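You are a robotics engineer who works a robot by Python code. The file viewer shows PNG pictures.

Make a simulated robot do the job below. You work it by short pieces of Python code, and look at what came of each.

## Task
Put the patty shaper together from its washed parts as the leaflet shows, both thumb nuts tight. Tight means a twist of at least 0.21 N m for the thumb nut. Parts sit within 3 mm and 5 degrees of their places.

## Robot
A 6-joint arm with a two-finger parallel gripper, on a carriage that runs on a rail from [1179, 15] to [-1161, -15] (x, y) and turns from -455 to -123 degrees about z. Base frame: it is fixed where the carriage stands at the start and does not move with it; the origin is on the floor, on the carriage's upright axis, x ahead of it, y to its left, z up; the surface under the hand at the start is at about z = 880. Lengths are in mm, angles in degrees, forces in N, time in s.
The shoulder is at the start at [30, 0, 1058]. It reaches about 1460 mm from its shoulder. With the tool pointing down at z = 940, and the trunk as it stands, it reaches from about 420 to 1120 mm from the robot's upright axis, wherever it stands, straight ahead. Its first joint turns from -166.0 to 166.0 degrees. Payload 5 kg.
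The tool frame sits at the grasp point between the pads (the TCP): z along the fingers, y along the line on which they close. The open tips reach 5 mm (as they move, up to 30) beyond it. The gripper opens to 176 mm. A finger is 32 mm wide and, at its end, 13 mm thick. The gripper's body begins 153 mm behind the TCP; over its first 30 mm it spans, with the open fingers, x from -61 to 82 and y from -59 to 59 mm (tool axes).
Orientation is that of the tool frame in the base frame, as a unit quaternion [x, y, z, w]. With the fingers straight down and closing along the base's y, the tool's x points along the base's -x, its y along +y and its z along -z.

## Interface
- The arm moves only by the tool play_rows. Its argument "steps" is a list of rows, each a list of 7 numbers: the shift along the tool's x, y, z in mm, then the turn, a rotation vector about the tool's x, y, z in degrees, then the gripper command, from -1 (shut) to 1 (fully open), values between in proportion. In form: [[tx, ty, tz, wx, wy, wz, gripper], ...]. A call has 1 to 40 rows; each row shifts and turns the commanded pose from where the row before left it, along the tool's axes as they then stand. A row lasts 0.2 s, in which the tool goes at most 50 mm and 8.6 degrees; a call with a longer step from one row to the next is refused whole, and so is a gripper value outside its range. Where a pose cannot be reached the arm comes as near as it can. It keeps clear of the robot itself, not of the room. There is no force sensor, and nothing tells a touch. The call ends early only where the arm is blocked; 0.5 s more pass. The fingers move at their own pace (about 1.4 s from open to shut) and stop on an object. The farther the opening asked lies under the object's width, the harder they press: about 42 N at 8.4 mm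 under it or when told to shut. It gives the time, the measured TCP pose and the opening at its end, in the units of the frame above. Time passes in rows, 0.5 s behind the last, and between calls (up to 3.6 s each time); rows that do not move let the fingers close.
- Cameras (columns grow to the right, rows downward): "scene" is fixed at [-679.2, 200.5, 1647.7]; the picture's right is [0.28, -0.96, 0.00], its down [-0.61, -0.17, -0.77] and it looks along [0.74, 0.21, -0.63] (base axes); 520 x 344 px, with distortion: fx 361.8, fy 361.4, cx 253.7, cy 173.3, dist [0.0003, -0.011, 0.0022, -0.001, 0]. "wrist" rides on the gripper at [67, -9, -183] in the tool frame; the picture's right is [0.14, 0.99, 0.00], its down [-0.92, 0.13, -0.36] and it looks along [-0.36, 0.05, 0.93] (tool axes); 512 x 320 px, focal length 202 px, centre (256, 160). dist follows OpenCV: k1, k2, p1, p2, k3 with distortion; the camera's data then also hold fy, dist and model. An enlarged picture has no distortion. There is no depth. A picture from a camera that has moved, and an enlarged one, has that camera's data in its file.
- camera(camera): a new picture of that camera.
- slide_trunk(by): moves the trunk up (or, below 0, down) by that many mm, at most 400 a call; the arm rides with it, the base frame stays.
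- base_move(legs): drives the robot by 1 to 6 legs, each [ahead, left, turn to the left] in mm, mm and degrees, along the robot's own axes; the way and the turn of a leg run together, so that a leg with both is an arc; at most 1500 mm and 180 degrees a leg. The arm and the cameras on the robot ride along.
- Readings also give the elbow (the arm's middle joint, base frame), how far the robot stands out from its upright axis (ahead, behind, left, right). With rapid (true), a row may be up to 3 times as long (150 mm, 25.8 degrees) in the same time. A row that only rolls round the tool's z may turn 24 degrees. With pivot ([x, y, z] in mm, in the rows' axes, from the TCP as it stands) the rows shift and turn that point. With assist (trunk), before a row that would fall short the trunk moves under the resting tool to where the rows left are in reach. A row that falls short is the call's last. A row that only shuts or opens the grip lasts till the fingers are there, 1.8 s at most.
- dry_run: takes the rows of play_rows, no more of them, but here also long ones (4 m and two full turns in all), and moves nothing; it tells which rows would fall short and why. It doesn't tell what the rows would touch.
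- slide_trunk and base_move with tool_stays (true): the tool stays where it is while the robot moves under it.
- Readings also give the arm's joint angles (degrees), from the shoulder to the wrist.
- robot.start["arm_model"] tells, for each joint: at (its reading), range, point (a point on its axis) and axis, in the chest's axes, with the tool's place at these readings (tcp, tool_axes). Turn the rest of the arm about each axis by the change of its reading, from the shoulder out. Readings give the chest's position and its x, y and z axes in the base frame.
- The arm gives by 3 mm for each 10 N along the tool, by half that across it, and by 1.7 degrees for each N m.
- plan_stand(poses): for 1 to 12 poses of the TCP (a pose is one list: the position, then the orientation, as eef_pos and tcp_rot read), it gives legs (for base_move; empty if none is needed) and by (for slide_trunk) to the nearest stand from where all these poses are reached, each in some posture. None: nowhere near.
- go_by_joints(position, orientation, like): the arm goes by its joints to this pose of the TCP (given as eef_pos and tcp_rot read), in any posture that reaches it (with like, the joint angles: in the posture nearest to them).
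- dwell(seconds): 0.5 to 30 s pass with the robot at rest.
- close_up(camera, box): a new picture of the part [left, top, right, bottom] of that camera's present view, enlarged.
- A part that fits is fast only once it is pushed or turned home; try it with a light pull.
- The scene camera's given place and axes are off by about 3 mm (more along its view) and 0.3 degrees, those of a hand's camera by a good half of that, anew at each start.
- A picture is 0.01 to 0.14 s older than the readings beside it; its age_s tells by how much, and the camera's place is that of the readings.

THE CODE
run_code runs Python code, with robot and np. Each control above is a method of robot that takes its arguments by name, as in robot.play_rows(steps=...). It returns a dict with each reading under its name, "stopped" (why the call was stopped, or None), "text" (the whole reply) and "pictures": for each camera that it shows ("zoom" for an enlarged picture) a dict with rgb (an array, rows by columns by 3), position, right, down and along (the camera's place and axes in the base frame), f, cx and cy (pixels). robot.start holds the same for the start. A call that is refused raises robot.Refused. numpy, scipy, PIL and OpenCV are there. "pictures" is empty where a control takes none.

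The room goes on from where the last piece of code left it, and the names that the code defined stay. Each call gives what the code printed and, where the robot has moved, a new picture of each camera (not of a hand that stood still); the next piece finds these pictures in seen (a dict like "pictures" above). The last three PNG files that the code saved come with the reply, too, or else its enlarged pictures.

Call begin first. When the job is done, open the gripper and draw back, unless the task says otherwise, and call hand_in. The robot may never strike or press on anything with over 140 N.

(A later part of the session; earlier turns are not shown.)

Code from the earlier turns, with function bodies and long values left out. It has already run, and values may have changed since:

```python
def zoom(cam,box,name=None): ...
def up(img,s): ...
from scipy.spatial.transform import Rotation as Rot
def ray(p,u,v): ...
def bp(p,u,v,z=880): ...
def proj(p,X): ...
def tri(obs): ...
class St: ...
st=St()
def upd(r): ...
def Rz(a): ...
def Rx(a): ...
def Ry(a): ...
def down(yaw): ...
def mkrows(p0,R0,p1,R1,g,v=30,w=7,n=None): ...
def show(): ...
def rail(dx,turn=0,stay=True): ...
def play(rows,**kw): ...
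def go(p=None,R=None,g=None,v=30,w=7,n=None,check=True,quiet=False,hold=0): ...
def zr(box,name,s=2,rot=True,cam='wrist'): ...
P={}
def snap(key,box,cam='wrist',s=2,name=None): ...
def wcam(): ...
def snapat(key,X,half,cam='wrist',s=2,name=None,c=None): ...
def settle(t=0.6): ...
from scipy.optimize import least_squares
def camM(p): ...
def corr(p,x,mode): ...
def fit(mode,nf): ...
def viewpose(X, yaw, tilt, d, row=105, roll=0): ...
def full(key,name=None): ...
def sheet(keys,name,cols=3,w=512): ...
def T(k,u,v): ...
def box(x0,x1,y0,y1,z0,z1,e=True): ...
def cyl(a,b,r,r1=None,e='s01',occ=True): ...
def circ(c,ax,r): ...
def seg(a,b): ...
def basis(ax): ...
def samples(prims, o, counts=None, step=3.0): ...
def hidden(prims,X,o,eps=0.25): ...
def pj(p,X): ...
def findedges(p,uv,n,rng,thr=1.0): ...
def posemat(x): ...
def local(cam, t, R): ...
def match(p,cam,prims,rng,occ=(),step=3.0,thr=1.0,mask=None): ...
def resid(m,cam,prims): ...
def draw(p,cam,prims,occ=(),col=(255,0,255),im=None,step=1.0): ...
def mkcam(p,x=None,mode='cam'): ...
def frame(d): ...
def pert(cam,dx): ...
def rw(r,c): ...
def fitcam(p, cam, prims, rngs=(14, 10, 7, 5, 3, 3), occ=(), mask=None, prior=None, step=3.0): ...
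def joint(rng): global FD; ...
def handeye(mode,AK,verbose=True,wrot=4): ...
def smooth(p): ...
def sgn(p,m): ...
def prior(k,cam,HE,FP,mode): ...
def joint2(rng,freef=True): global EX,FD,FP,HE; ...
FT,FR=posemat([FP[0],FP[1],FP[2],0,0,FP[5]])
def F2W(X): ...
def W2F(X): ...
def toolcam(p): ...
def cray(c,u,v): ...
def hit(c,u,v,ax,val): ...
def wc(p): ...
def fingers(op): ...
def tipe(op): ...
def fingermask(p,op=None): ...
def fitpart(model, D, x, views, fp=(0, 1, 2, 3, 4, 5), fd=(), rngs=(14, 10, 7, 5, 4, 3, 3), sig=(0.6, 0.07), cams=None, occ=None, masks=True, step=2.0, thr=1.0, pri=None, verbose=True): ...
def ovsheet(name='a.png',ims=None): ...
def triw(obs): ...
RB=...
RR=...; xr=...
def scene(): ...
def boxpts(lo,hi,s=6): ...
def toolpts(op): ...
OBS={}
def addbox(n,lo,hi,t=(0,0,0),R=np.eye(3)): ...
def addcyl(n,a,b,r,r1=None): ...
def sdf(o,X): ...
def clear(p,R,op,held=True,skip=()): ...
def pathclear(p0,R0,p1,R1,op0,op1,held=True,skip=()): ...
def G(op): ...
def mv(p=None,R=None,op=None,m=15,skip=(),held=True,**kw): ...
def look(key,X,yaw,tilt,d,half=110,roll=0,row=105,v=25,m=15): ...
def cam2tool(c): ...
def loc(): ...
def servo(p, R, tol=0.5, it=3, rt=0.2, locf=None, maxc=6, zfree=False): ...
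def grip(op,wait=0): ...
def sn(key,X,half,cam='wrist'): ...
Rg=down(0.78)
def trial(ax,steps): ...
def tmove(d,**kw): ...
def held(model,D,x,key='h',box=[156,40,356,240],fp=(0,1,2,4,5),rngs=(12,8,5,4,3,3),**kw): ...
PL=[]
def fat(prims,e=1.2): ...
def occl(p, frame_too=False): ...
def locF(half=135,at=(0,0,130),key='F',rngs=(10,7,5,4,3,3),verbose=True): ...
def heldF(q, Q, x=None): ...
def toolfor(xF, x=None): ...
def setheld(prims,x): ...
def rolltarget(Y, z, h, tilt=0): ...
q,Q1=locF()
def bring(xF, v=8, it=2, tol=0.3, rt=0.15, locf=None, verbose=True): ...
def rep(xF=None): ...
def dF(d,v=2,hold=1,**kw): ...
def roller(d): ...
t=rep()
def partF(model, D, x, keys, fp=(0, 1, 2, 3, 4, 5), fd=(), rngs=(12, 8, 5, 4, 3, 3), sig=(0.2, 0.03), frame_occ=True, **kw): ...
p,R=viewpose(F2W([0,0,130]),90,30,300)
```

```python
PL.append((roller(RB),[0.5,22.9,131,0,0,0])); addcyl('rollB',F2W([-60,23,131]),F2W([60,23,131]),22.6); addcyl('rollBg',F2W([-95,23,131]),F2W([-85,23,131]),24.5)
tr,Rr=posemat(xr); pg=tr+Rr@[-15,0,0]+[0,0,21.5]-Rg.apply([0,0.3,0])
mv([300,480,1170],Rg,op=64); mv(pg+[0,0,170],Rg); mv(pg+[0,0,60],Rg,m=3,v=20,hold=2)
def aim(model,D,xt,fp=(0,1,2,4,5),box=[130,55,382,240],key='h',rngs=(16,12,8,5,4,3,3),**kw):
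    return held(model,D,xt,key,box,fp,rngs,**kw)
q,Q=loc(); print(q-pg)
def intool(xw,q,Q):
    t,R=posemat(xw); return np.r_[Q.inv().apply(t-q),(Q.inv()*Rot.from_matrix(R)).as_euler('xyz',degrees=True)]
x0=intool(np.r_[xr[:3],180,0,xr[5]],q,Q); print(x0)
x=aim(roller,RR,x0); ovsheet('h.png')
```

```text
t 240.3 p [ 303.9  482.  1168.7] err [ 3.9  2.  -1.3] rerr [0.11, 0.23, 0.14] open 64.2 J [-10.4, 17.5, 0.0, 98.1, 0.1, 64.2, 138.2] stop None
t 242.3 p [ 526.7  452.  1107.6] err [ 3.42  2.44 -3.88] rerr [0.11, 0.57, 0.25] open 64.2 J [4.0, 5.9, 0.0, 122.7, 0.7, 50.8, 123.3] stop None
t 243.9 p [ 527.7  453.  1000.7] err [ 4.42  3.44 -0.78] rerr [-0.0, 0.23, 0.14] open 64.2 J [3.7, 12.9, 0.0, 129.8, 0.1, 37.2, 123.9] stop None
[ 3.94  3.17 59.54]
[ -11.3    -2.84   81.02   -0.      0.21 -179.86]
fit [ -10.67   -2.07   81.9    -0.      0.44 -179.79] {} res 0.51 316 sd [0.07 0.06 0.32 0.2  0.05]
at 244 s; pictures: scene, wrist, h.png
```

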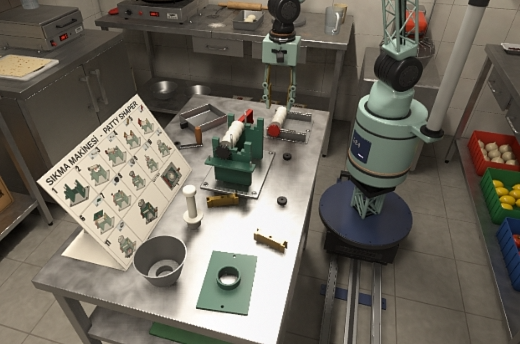

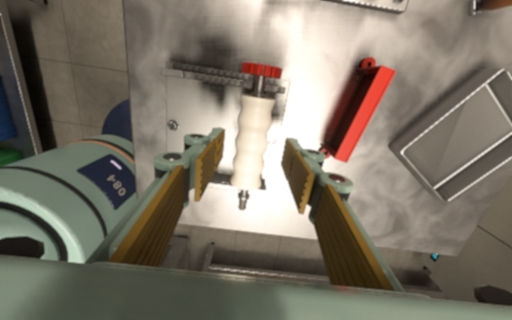

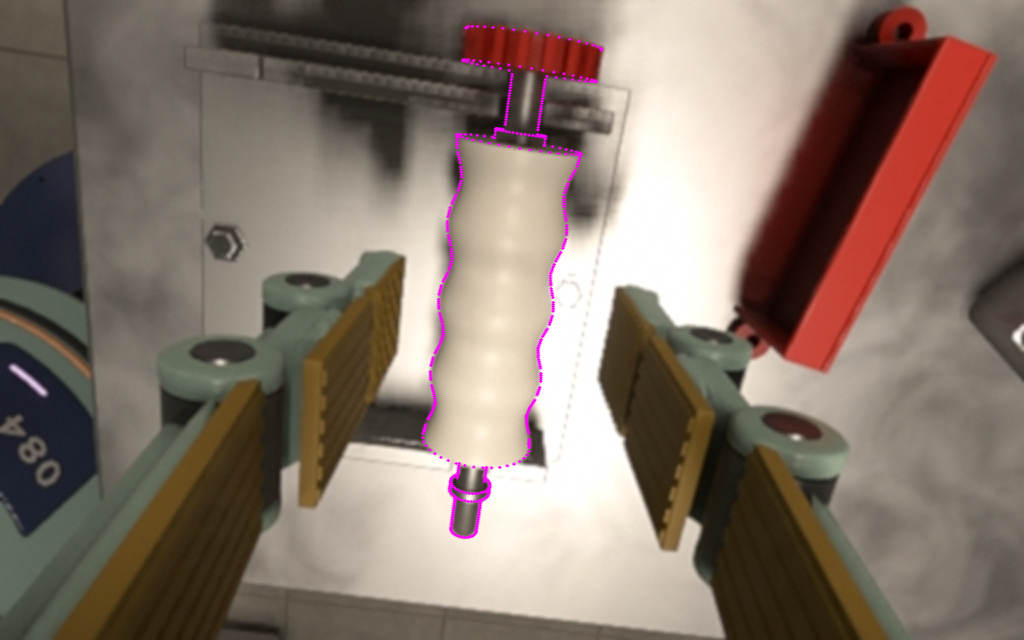

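```python
def sync(f=None):
    q,Q=(f or loc)(); st.cp=q.copy(); st.cR=Q; st.q,st.Q=q,Q; st.off=np.zeros(3); return q,Q
sync()
tmove([x[0]+15,x[1]-0.3,x[2]-21.5-10],v=12,hold=2,quiet=True)
x=aim(roller,RR,[-15,0.3,31.5,0,0,180])
tmove([(x[0]+15)*0.8,(x[1]-0.3)*0.8,x[2]-21.5],v=5,hold=2,quiet=True)
x=aim(roller,RR,[-15,0.3,21.5,0,0,180]); print(loc()[0]-pg)
```

```text
fit [-15.98   2.33  29.72   0.     0.04 180.2 ] {} res 0.58 329 sd [0.06 0.05 0.23 0.14 0.04]
fit [-15.12  -0.04  22.92   0.     0.22 180.26] {} res 0.51 309 sd [0.06 0.05 0.23 0.15 0.04]
[-0.52  0.94  0.73]
at 246 s; pictures: scene, wrist, h.png
```

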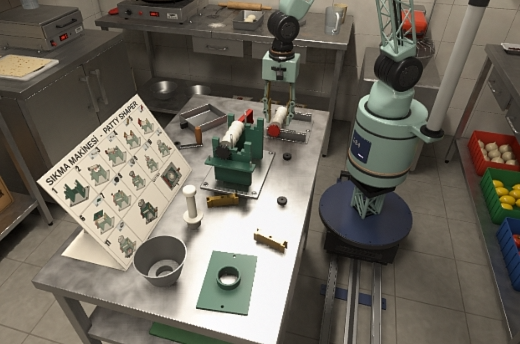

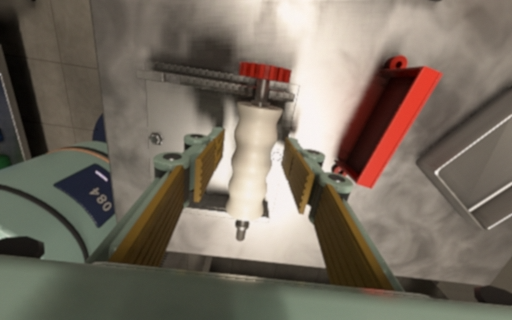

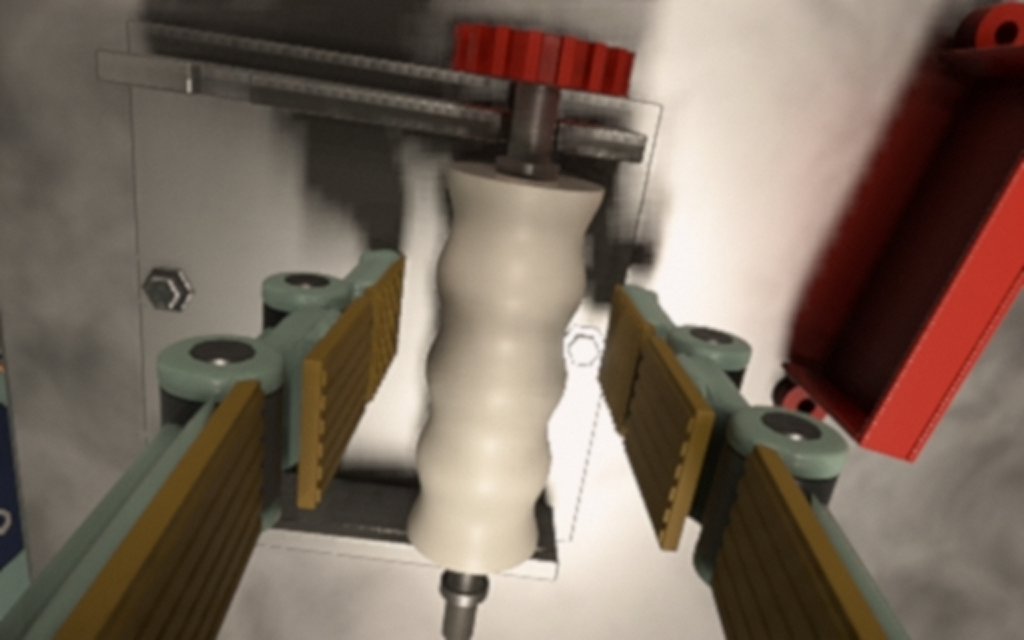

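```python
tmove([0,-0.2,0.8],n=1,quiet=True); grip(33,2)
go(st.cp+[0,0,25],v=6,quiet=True); go(st.cp+[0,0,110],v=20,hold=1)
hr=aim(roller,RR,[-15,0.3,22,0,0,180]); setheld(roller(RR),hr); del OBS['rollR']
sync()
p,Q=toolfor(rolltarget(-23,240,hr,50)); print(p,Q.apply([0,0,1]))
mv([430,440,1150],Rx(10)*Rg); mv(p,Q,hold=2); settle()
q,Q1=sync(locF); t,R=heldF(q,Q1); print(t,R.as_euler('xyz',degrees=True)); ovsheet()
hr2=aim(roller,RR,hr)
for z in (160,140,131):
    p,Q=toolfor(rolltarget(-23,z,hr,50)); print(z,sorted(clear(p,Q,52,held=False).items(),key=lambda a:a[1])[:3])
```

```text
opening 43.5
t 251.0 p [ 523.6  450.  1076.3] err [ 0.13 -1.72 -0.31] rerr [0.11, 0.14, -0.02] open 43.5 J [3.2, 7.9, 0.0, 124.9, 0.1, 47.0, 124.4] stop None
fit [-15.16   0.14  22.9    0.     0.17 180.06] {} res 0.77 298 sd [0.06 0.05 0.22 0.16 0.05]
[ 217.59  472.3  1138.33] [-0.01  0.77 -0.64]
t 252.3 p [ 428.4  442.8 1146.1] err [-1.6  2.8 -3.9] rerr [-0.13, 0.07, -0.08] open 43.0 J [-9.4, 5.8, 0.0, 118.1, -9.5, 50.0, 143.3] stop None
would fall short: row 4, 5, 6, 7, 8 (row 4: joint 6 at its end (1 is at the shoulder); short by 14.0 mm and 3.0 degrees; another posture of the arm reaches the last pose; with assist the robot looks for a place from which the rows are in reach)
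Traceback (most recent call last):
  File "code44", line 7, in <module>
    mv([430,440,1150],Rx(10)*Rg); mv(p,Q,hold=2); settle()
                                  ~~^^^^^^^^^^^^
  File "code7", line 15, in go
    if 'would fall short' in t: print(t); raise RuntimeError('unreachable')
                                          ^^^^^^^^^^^^^^^^^^^^^^^^^^^^^^^^^
RuntimeError: unreachable
at 252 s; pictures: scene, wrist, h.png
```

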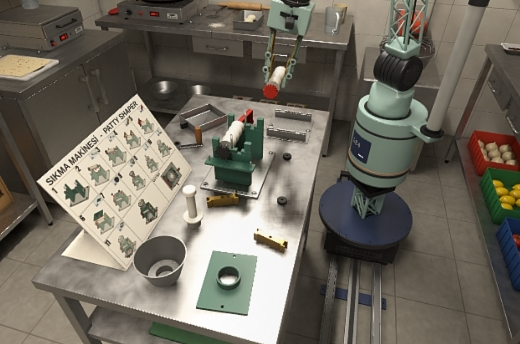

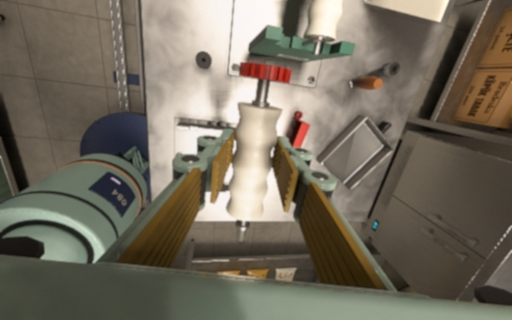

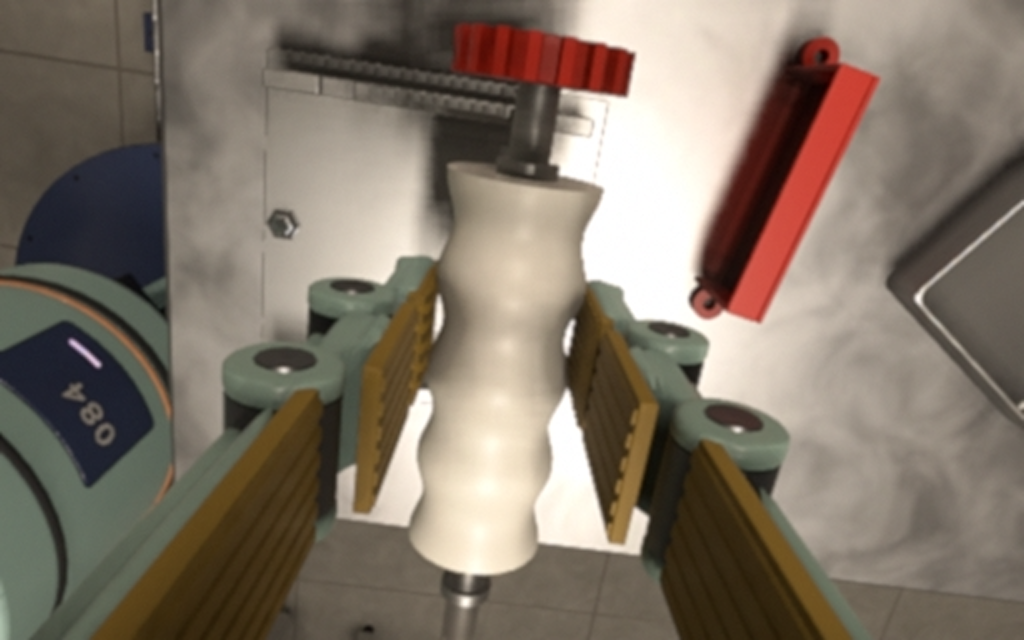

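```python
src8=r'''
AM=robot.start['arm_model']; JI=[0,1,3,4,5,6]
def fk(j6,cx=None,head=None):
    Rm=np.eye(3); t=np.zeros(3)
    for a,i in zip(j6,JI):
        ax=np.array(AM['axis'][i]); ax=ax/np.linalg.norm(ax); pt=np.array(AM['point'][i]); Ri=Rot.from_rotvec(ax*np.radians(a-AM['at'][i])).as_matrix()
        t=t+Rm@(pt-Ri@pt); Rm=Rm@Ri
    p=t+Rm@np.array(AM['tcp']); Ro=Rm@np.array(AM['tool_axes']).T
    if cx is None: c=np.array(st.r['chest position']); A=np.array(st.r['chest axes']).T
    else: c=np.array([cx,cx*0.0128,1058.]); A=Rz(head).as_matrix()
    return c+A@p,Rot.from_matrix(A@Ro)
def J6(): return np.array(st.r['joint angles'])[JI]
def ik(p,R,j0=None,cx=None,head=None):
    j0=J6() if j0 is None else np.array(j0,float)
    def f(j):
        q,Q=fk(j,cx,head); return np.r_[q-p,200*(Q*R.inv()).as_rotvec()]
    s=least_squares(f,j0); return s.x.round(1),round(float(np.linalg.norm(s.fun)),1)
'''
open('lib.py','a').write(src8); exec(src8)
print(fk(J6())[0],st.p)
p,Q=toolfor(rolltarget(-23,131,hr,50)); p2,_=toolfor(rolltarget(-23,240,hr,50))
for cx,h in [(838,128.7),(700,128.7),(0,60),(-200,45),(-300,45),(-400,45)]:
    print(cx,ik(p,Q,[0,10,110,0,50,90],cx,h),ik(p2,Q,[0,10,110,0,50,90],cx,h))
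```

```text
[ 430.48  441.17 1146.39] [ 428.4  442.8 1146.1]
838 (array([-34.3,  27. , 120.6, -78.8,  48. , 226.8]), 0.0) (array([-34.3,  19.7, 115.5, -68.6,  51.5, 211.1]), 0.0)
700 (array([-29.4,  19.7, 136.1,  89.2, -44.9,  57.8]), 0.0) (array([-29.4,  10.5, 130.3, -76.1,  46.6, 216.9]), 0.0)
0 (array([ 17.3,   8.4, 159.5, -57.4, -42.7, 103.3]), 0.0) (array([ 17.3,  -6.5, 150.9, -86. , -34.9, 139.4]), 0.0)
-200 (array([ 18.6,  17.2, 141.6, -84. , -44.1, 118.2]), 0.0) (array([ 18.6,   7. , 135.3,  79.2,  44.8, -38.4]), 0.0)
-300 (array([ 23.2,  22.1, 131. ,  86.2,  45.9, -53.9]), 0.0) (array([ 23.2,  13.7, 125.5,  73.3,  48.4, -35. ]), 0.0)
-400 (array([ 26.5,  27.5, 119.5,  77.9,  48.3, -45.9]), 0.0) (array([ 26.5,  20.3, 114.4,  68.1,  51.9, -30.6]), 0.0)
at 252 s; pictures: none, as the robot has not moved
```

```python
def jpath(j1,n=None,m=20,skip=(),vmax=25,wmax=7):
    j0=J6(); j1=np.array(j1,float); q0,Q0=fk(j0); dp=st.cp-q0; dR=st.cR*Q0.inv()
    N=200; Ps=[fk(j0+(j1-j0)*i/N) for i in range(N+1)]; way=[(st.cp,st.cR)]
    for i in range(1,N+1):
        q,Q=Ps[i][0]+dp*(1-i/N),Rot.from_rotvec(dR.as_rotvec()*(1-i/N))*Ps[i][1]
        if i==N or np.linalg.norm(q-way[-1][0])>vmax*0.85 or np.degrees((Q*way[-1][1].inv()).magnitude())>wmax*0.85: way.append((q,Q))
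    worst=min((min(clear(q,Q,st.open,skip=skip).items(),key=lambda a:a[1]) for q,Q in way[1:]),key=lambda a:a[1]); print('clearance',worst,len(way))
    if worst[1]<m: raise RuntimeError('clearance')
    rows=sum([mkrows(*way[i],*way[i+1],st.g,n=1) for i in range(len(way)-1)],[])
    for i in range(0,len(rows),40):
        t=robot.dry_run(steps=rows[i:i+40])['text']
        if 'would fall short' in t: print(t); sync(); raise RuntimeError('unreachable')
        play(rows[i:i+40])
    st.cp,st.cR=way[-1]; show()
j=J6(); j[5]=-150; mv([430,440,1190],quiet=True); j=J6(); j[5]=-150; jpath(j)
jt,_=ik(p2+[0,0,10],Q,[-34,20,115,-68,51,-149]); print(jt); jpath(jt); settle()
q,Q1=sync(locF); t,R=heldF(q,Q1); print(t,R.as_euler('xyz',degrees=True)); ovsheet()
hr2=aim(roller,RR,hr)
for z in (160,140,131):
    p,Q=toolfor(rolltarget(-23,z,hr,50)); print(z,sorted(clear(p,Q,52,held=False).items(),key=lambda a:a[1])[:3])
```

```text
clearance ('frame109', 102.29575893646036) 41
t 261.6 p [ 429.6  443.4 1187.6] err [-1.63  3.73 -0.5 ] rerr [0.02, -0.01, 0.15] open 43.0 J [-9.4, 4.2, 0.0, 114.4, -9.0, 55.3, -150.2] stop None
[ -34.3   19.3  114.6  -67.7   52.  -150.4]
clearance ('frame_stud57', 44.28614918813097) 15
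t 264.9 p [ 215.   474.9 1146.7] err [-2.28  2.98 -1.71] rerr [-0.23, -0.25, 0.29] open 43.0 J [-34.1, 19.5, 0.0, 114.4, -67.5, 51.7, -151.0] stop None
 locF dv [-0.12 -0.69  0.19 -0.12  0.06  0.07] sd [0.13 0.19 0.22] res [  0.58 502.  ]
[ -3.31 -21.16 249.04] [-130.4    -0.19    0.22]
fit [-15.05   0.35  22.54   0.    -0.16 180.13] {} res 0.85 284 sd [0.06 0.06 0.24 0.16 0.05]
160 [('rollB', 27.993970315014664), ('frame52', 32.150834976014764), ('frame51', 34.02347588947903)]
140 [('rollB', 11.779304532365998), ('frame52', 32.150834976014764), ('frame51', 32.15204783902598)]
131 [('rollB', 5.849786169806478), ('frame51', 32.150834976014764), ('frame52', 32.150834976014764)]
at 265 s; pictures: scene, wrist, a.png, h.png
```

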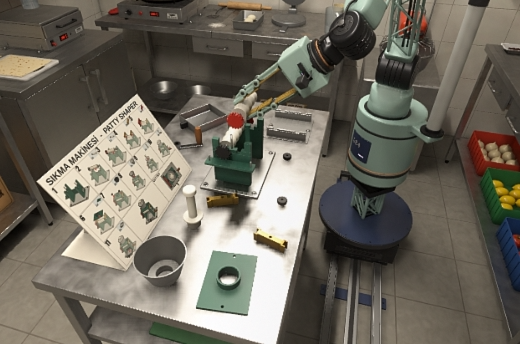

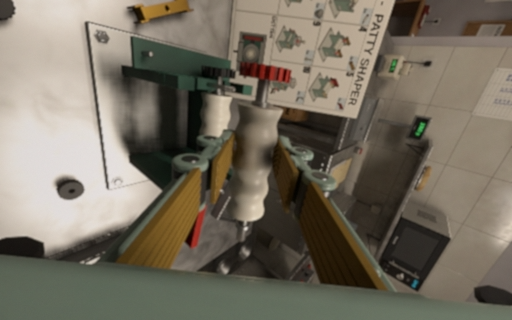

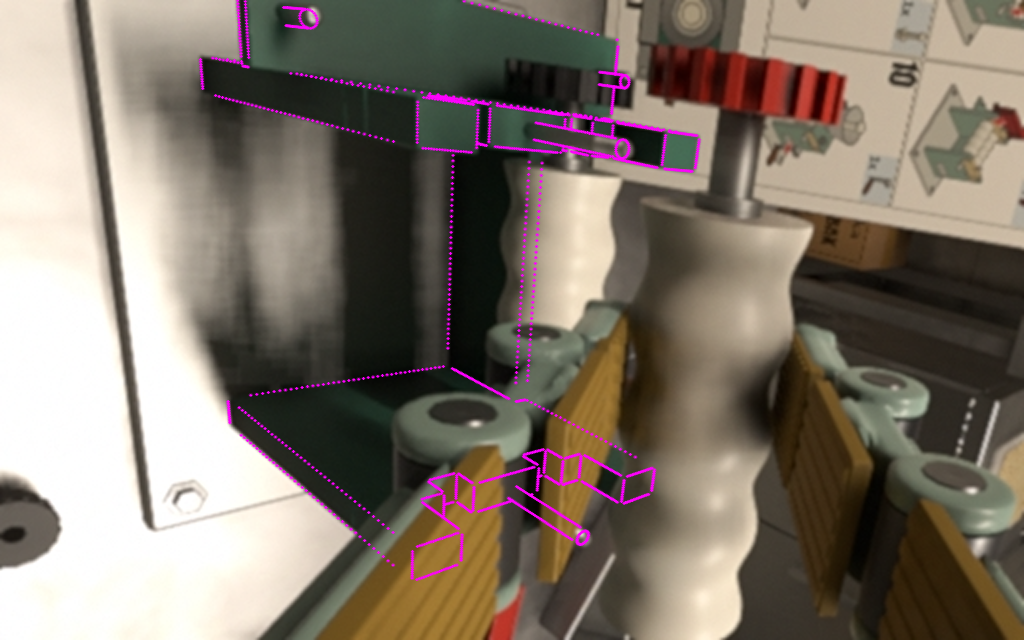

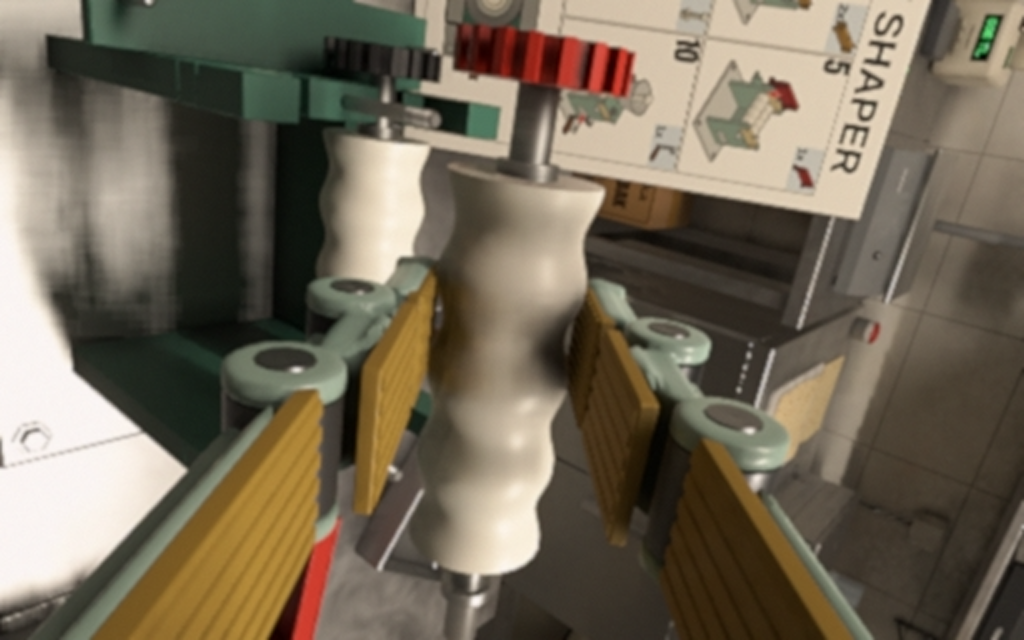

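```python
def bring(xF,v=8,it=2,tol=0.35,rt=0.3,locf=None,verbose=True,gain=0.65):
    locf=locf or (lambda:locF(verbose=False))
    p,Q=toolfor(xF)
    for i in range(it+1):
        e=p-st.q; er=(Q*st.Q.inv()).as_rotvec(); big=np.degrees(np.abs(er)).max()>rt
        if i>0 and np.abs(e[:2]).max()<tol and abs(e[2])<1.2 and not big: break
        k=1 if i==0 else gain
        go(st.cp+e*k,Rot.from_rotvec(er*(k if big else 0)*(1 if np.degrees(np.linalg.norm(er))>1.5 else 0.7))*st.cR,v=v,w=4,hold=2,quiet=True,check=(i==0))
        q,Q1=locf(); t,R=heldF(q,Q1); tf,Rf=posemat(xF)
        if verbose: print('part at',t,'rot err',np.degrees((R*Rot.from_matrix(Rf).inv()).as_rotvec()),np.round(st.res,2))
    return t
hr=np.array([-15.1,0.25,22.5,0,0,180.1]); setheld(roller(RR),hr)
bring(rolltarget(-23,185,hr,50),it=1)
bring(rolltarget(-23,150,hr,50),it=3); ovsheet()
sn('s',F2W([-40,0,140]),44,'scene')
```

```text
part at [  0.2  -23.53 185.72] rot err [-0.11 -0.02  0.21] [  0.84 366.  ]
part at [  0.24 -23.57 185.64] rot err [0.01 0.02 0.23] [  0.85 379.  ]
part at [  0.54 -22.73 150.66] rot err [0.06 0.02 0.18] [  0.94 389.  ]
part at [ -0.17 -23.56 150.9 ] rot err [ 0.02 -0.01  0.23] [  0.95 406.  ]
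part at [ -0.37 -22.25 149.22] rot err [-0.01 -0.03  0.29] [  0.88 398.  ]
part at [ -1.11 -23.15 150.29] rot err [0.   0.   0.29] [  0.83 397.  ]
at 272 s; pictures: scene, wrist, a.png, s.png
```

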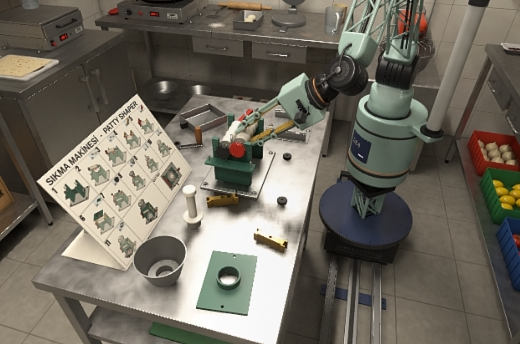

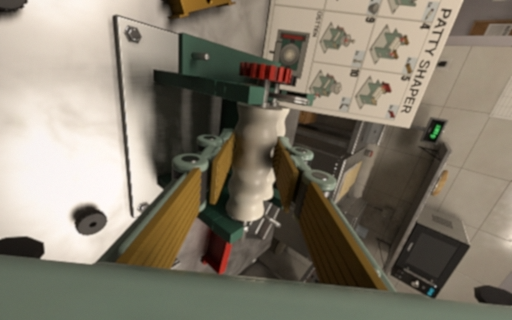

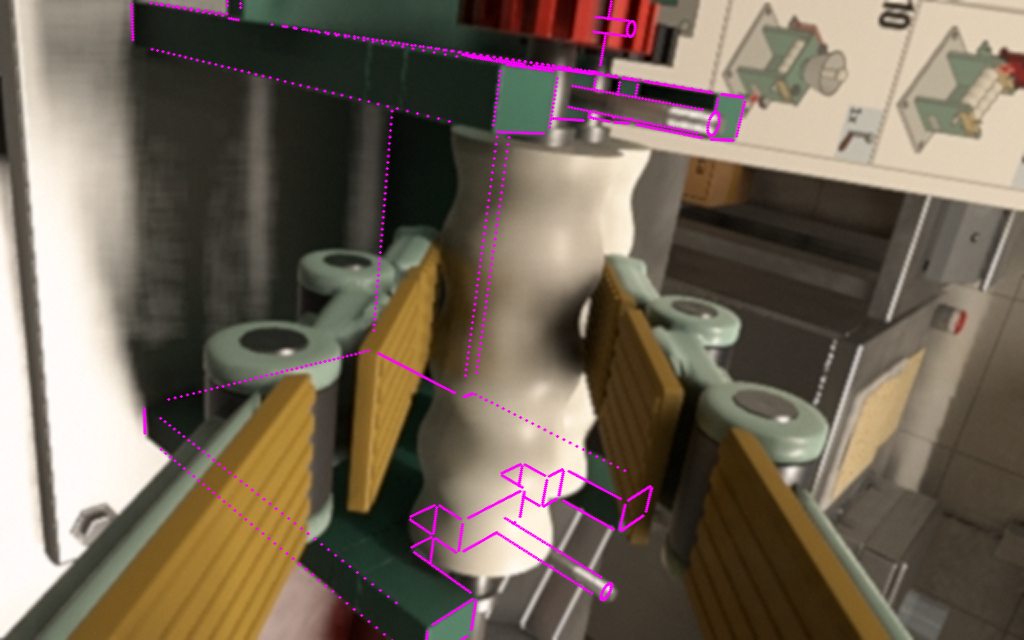

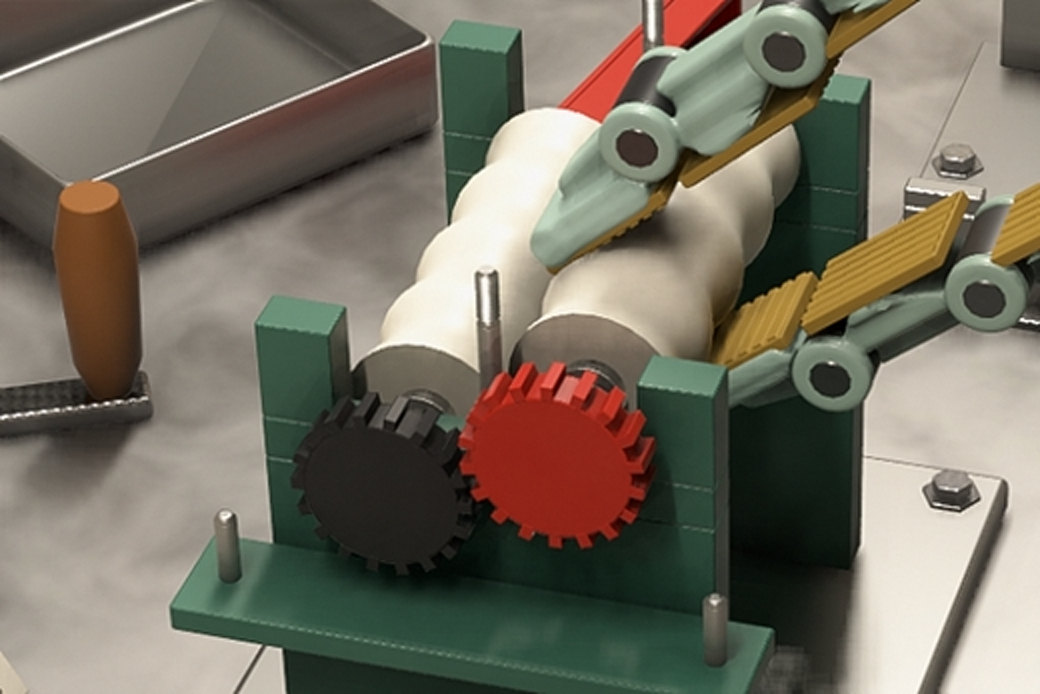

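```python
def descend(xF,zs,gain=0.6,blk=2.2,locf=None,quiet=False):
    # step down through heights zs (frame z of the part's origin); stop if the part lags behind
    locf=locf or (lambda:locF(verbose=False))
    t,R=heldF(st.q,st.Q); zc=t[2]; tf,Rf=posemat(xF)
    for z in zs:
        dF([gain*(xF[0]-t[0]),gain*(xF[1]-t[1]),z-zc]); zc=z
        q,Q=locf(); t,R=heldF(q,Q); er=np.degrees((R*Rot.from_matrix(Rf).inv()).as_rotvec())
        print('want',z,'part at',t,'rot err',er,np.round(st.res,2))
        if t[2]-z>blk: print('BLOCKED'); return False
    return True
descend(rolltarget(-23,131,hr,50),[146.5,144.5])
```

```text
want 146.5 part at [  0.25 -23.16 146.15] rot err [ 0.17 -0.04  0.42] [  0.88 395.  ]
want 144.5 part at [ -0.25 -22.71 143.13] rot err [ 0.06 -0.03  0.21] [  0.98 397.  ]
at 274 s; pictures: scene, wrist, 485_zoom.png, 488_zoom.png
```

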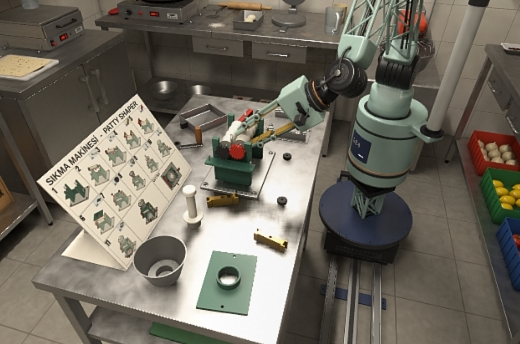

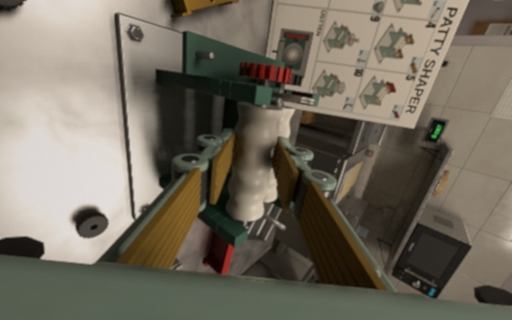

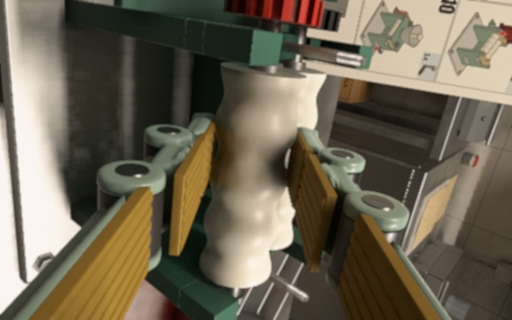

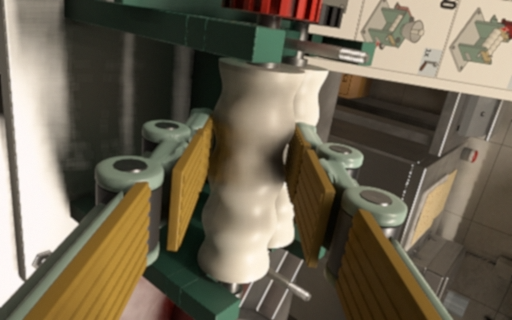

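```python
ok=descend(rolltarget(-23,131,hr,50),[140,137,134,131.5])
sn('s',F2W([-40,0,140]),44,'scene')
```

```text
want 140 part at [  0.31 -22.31 139.57] rot err [ 0.11 -0.15  0.28] [  0.86 385.  ]
want 137 part at [ -0.91 -23.15 137.05] rot err [0.03 0.02 0.25] [  0.89 388.  ]
want 134 part at [ -0.49 -23.42 133.93] rot err [ 0.12 -0.06  0.32] [  0.84 387.  ]
want 131.5 part at [ -0.12 -23.04 131.66] rot err [ 0.1  -0.1   0.33] [  0.82 396.  ]
at 276 s; pictures: scene, wrist, s.png
```

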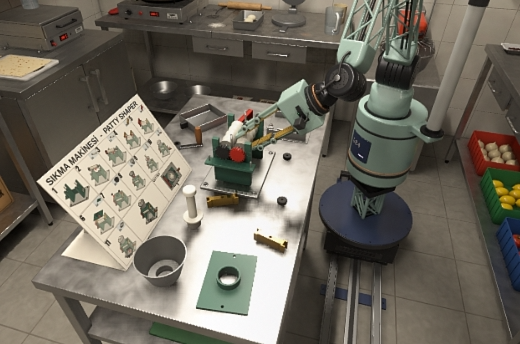

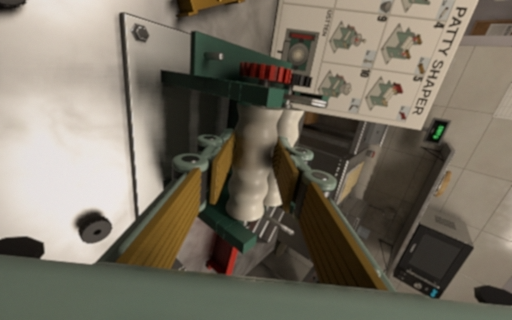

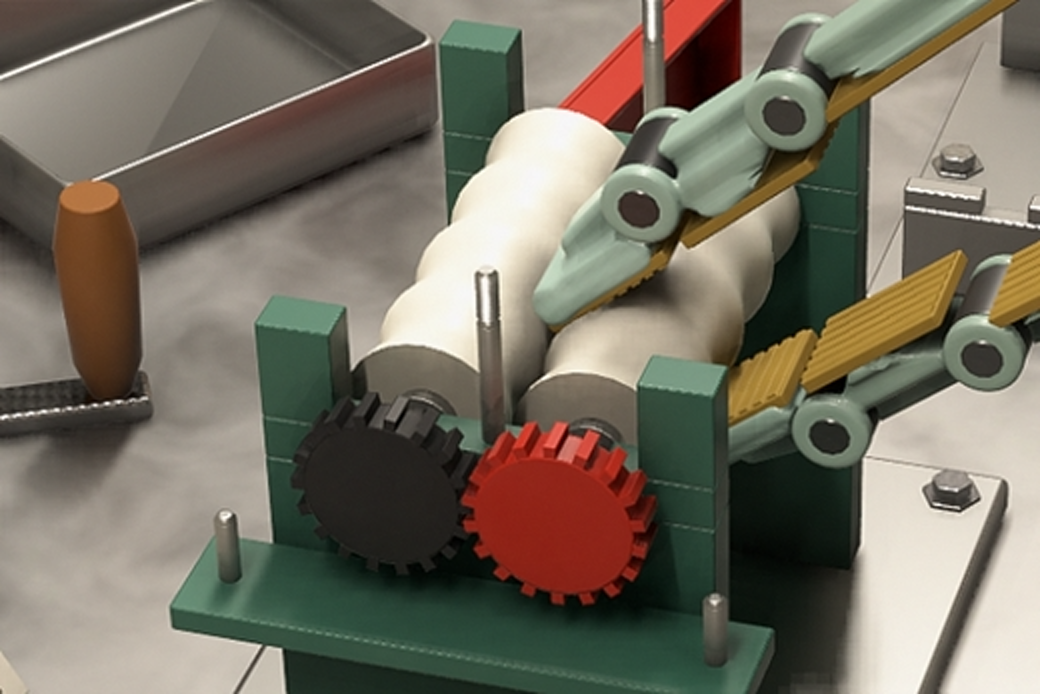

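```python
dF([0,0,-0.5]); grip(56,1); st.hp=None; st.held=None
tmove([0,0,-25],v=6,quiet=True); tmove([0,0,-70],v=15,quiet=True)
PL.append((roller(RR),[0,-23,131,0,0,0])); addcyl('rollR',F2W([-60,-23,131]),F2W([60,-23,131]),22.6); addcyl('rollRg',F2W([-95,-23,131]),F2W([-85,-23,131]),24.5); addcyl('rollRs',F2W([60,-23,131]),F2W([105,-23,131]),6.5)
mv(st.cp+[0,0,70],op=130,hold=3); settle(); sync(); locF(key='A1')
p,R=viewpose(F2W([0,0,130]),270,0,310); jt,_=ik(p,R,[-5,20,100,0,60,-130]); print(jt); jpath(jt); settle(); sync(); locF(key='A2')
a=PL.pop(); x,_=partF(roller,RR,[0,-23,131,0,0,0],['A1','A2'],fp=(0,1,2,4,5)); PL.append(a); ovsheet()
a=PL.pop(0); x,_=partF(roller,RB,[0,23,131,0,0,0],['A2'],fp=(0,1,5)); PL.append(a)
```

```text
opening 55.5
t 282.3 p [ 220.5  399.5 1160.1] err [ 1.16 -1.22  0.46] rerr [0.17, 0.12, 0.1] open 130.0 J [-40.8, 17.1, 0.0, 116.6, -64.4, 56.3, -148.3] stop None
 locF dv [ 0.17 -0.85 -0.55 -0.06 -0.01  0.11] sd [0.16 0.2  0.2 ] res [  0.71 683.  ]
[ -14.    22.8   93.4    0.    63.8 -127.2]
clearance ('frame52', 45.50582164175779) 18
t 286.8 p [ 236.6  476.9 1139.7] err [-0.02 -1.91  0.75] rerr [-0.16, -0.48, 0.04] open 130.0 J [-14.1, 22.8, 0.0, 93.5, -0.2, 64.1, -126.9] stop None
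 locF dv [-0.16  0.23 -0.58  0.02  0.02  0.03] sd [0.13 0.1  0.18] res [  0.49 689.  ]
fit [  0.63 -22.61 131.24   0.     0.02  -0.24] {} res 0.59 468 sd [0.16 0.18 0.23 0.13 0.07]
fit [  0.6   23.1  131.     0.     0.     0.28] {} res 0.59 233 sd [0.23 0.22 0.08]
at 287 s; pictures: scene, wrist, a.png
```

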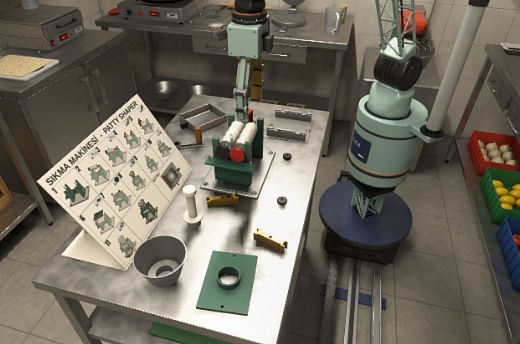

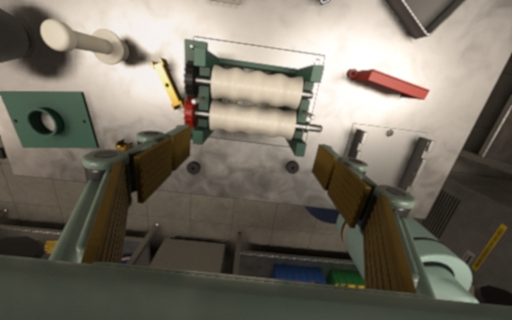

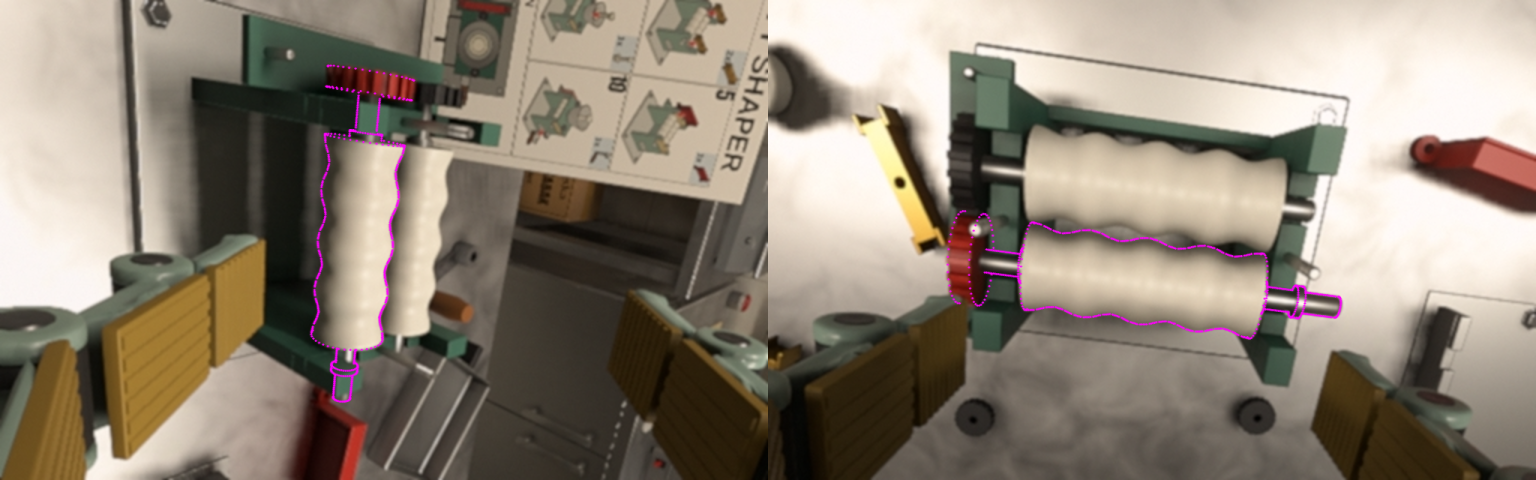

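```python
mv([200,450,1190],down(200),op=176); rail(-200); print(st.r['robot x, y, heading']); sync()
K2=np.array([-45,337,895.]); K1=np.array([60,512,895.])
look('k20',K2,150,0,300,half=55)
look('k21',K2,150,30,300,half=55)
look('k22',K2,60,25,300,half=55)
```

```text
t 290.0 p [ 199.9  450.5 1190.3] err [-0.1  0.5  0.3] rerr [0.11, 0.02, -0.08] open 175.7 J [-17.4, 22.4, 0.0, 87.7, -0.1, 69.8, -53.7] stop None
[640.5, 12.9, 128.8]
t 298.7 p [ -79.6  348.9 1010.7] err [-1.23 -1.92  0.36] rerr [0.06, 0.22, 0.09] open 175.7 J [-26.6, 30.4, 0.0, 97.3, 0.1, 52.2, 5.5] stop None
t 301.4 p [ -27.   318.8 1012.7] err [-2.73 -0.78 -0.09] rerr [-0.02, 0.12, 0.25] open 175.7 J [-29.0, 17.6, 0.0, 127.9, -39.9, 6.1, 46.6] stop None
t 305.5 p [ -56.7  325.9 1015.7] err [0.53 0.65 1.03] rerr [-0.1, -0.14, 0.08] open 175.7 J [-38.1, 31.8, 0.0, 98.4, -27.5, 60.7, 122.9] stop None
at 305 s; pictures: scene, wrist, k20.png, k21.png, k22.png
```

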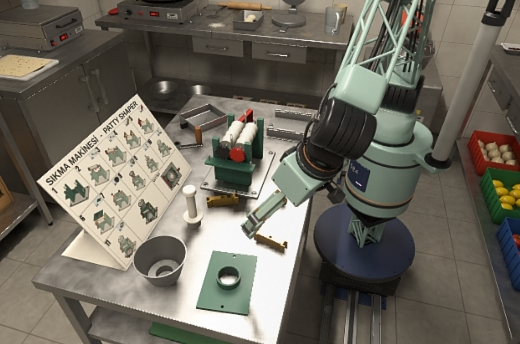

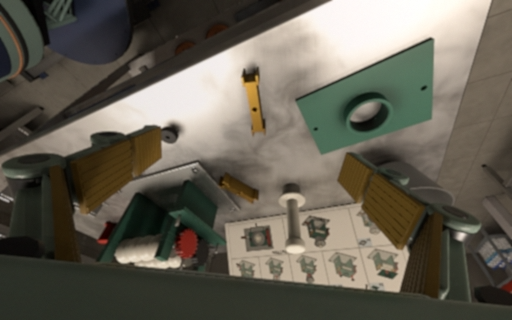

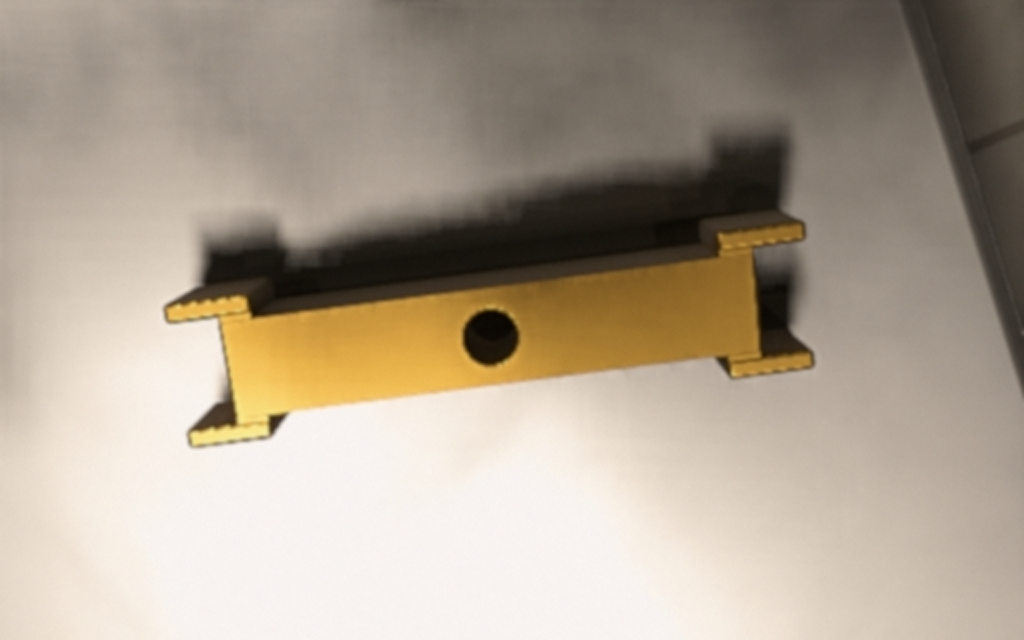

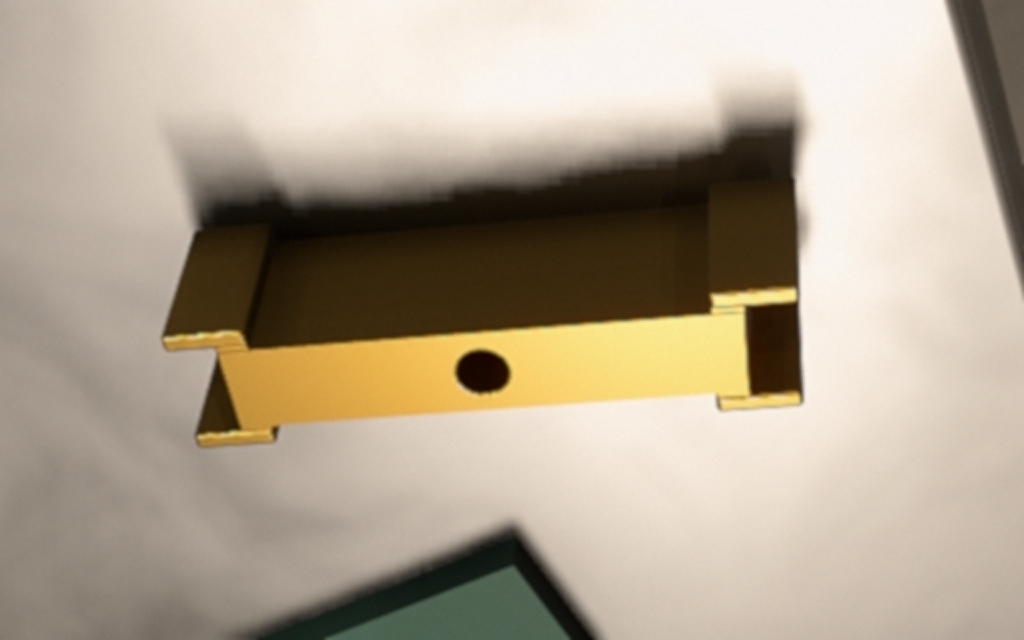

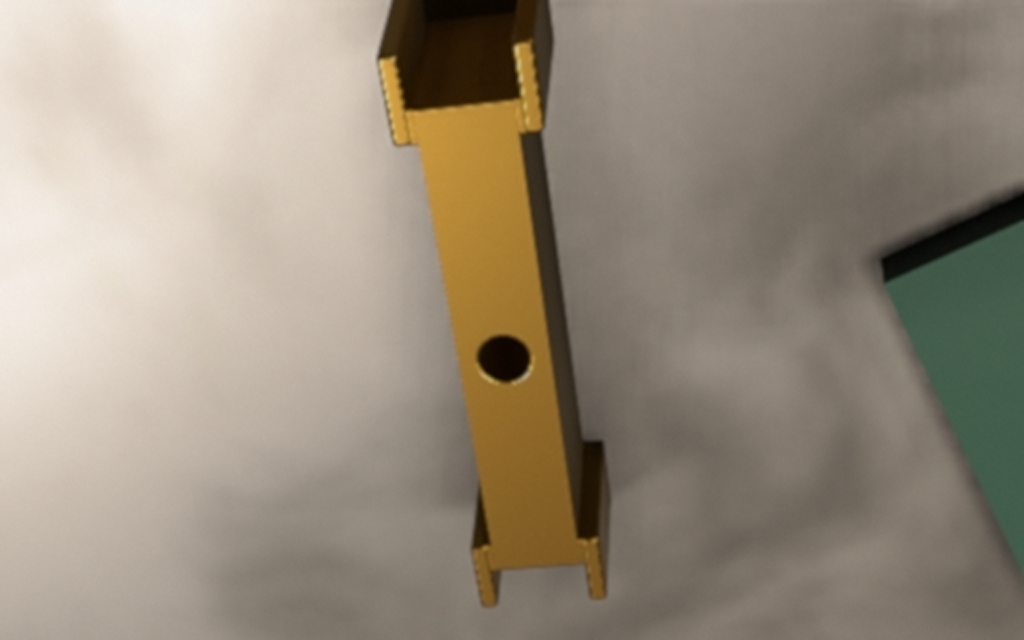

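```python
h,e=triw([('k20',491,337),('k21',483,371),('k22',504,358)]); print(h,e)
a,e=triw([('k20',166,316),('k21',165,346),('k22',480,603)]); print(a,e)
b,e=triw([('k20',804,232),('k21',797,298),('k22',380,60)]); print(b,e)
b2,e=triw([('k21',794,178),('k20',778,210)]); print(b2,e)
def cap(d):
    g=type('G',(),d); L=[box(-g.w,g.w,-g.l,g.l,0,g.h,False),circ((0,0,g.h),(0,0,1),g.r)]
    for s in (-1,1):
        for z in (0,g.h): L+=[seg((s*g.w,-g.c0,z),(s*g.w,g.c0,z)),seg((-g.w,s*g.l,z),(g.w,s*g.l,z))]
        for t in (-1,1): L+=[box(s*g.ci,s*g.co,t*g.c0,t*g.c1,0,g.h),box(s*g.w,s*g.ci,t*g.c0,t*g.l,0,g.h,False)]
    return L
yaw=np.degrees(np.arctan2(*(a-b)[1::-1]))-90; print(yaw,np.linalg.norm(a-b))
CD=dict(w=7.,l=39.,h=28.,r=4.,c0=35.,c1=47.,ci=8.,co=10.5)
xk2,CD=fitpart(cap,CD,[h[0],h[1],h[2]-28,0,0,yaw],['k20','k21','k22'],fp=(0,1,2,5),fd=tuple(CD),rngs=(14,10,8,6,5,4,4),step=1.0); ovsheet()
```

```text
[-46.42 338.02 907.84] [0.35, 0.22, 0.17]
[-25.49 380.09 908.69] [1.03, 0.29, 1.14]
[-49.08 290.7  909.18] [0.61, 0.29, 0.48]
[-48.24 290.32 880.1 ] [0.12, 0.12]
-14.779191594125024 92.45131474831409
fit [-46.37 338.19 879.83   0.     0.   -14.58] {'w': 6.9, 'l': 39.1, 'h': 28.0, 'r': 3.9, 'c0': 34.3, 'c1': 46.7, 'ci': 7.9, 'co': 10.4} res 0.5 1655 sd [0.37 0.44 1.   0.05]
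at 305 s; pictures: a.png
```

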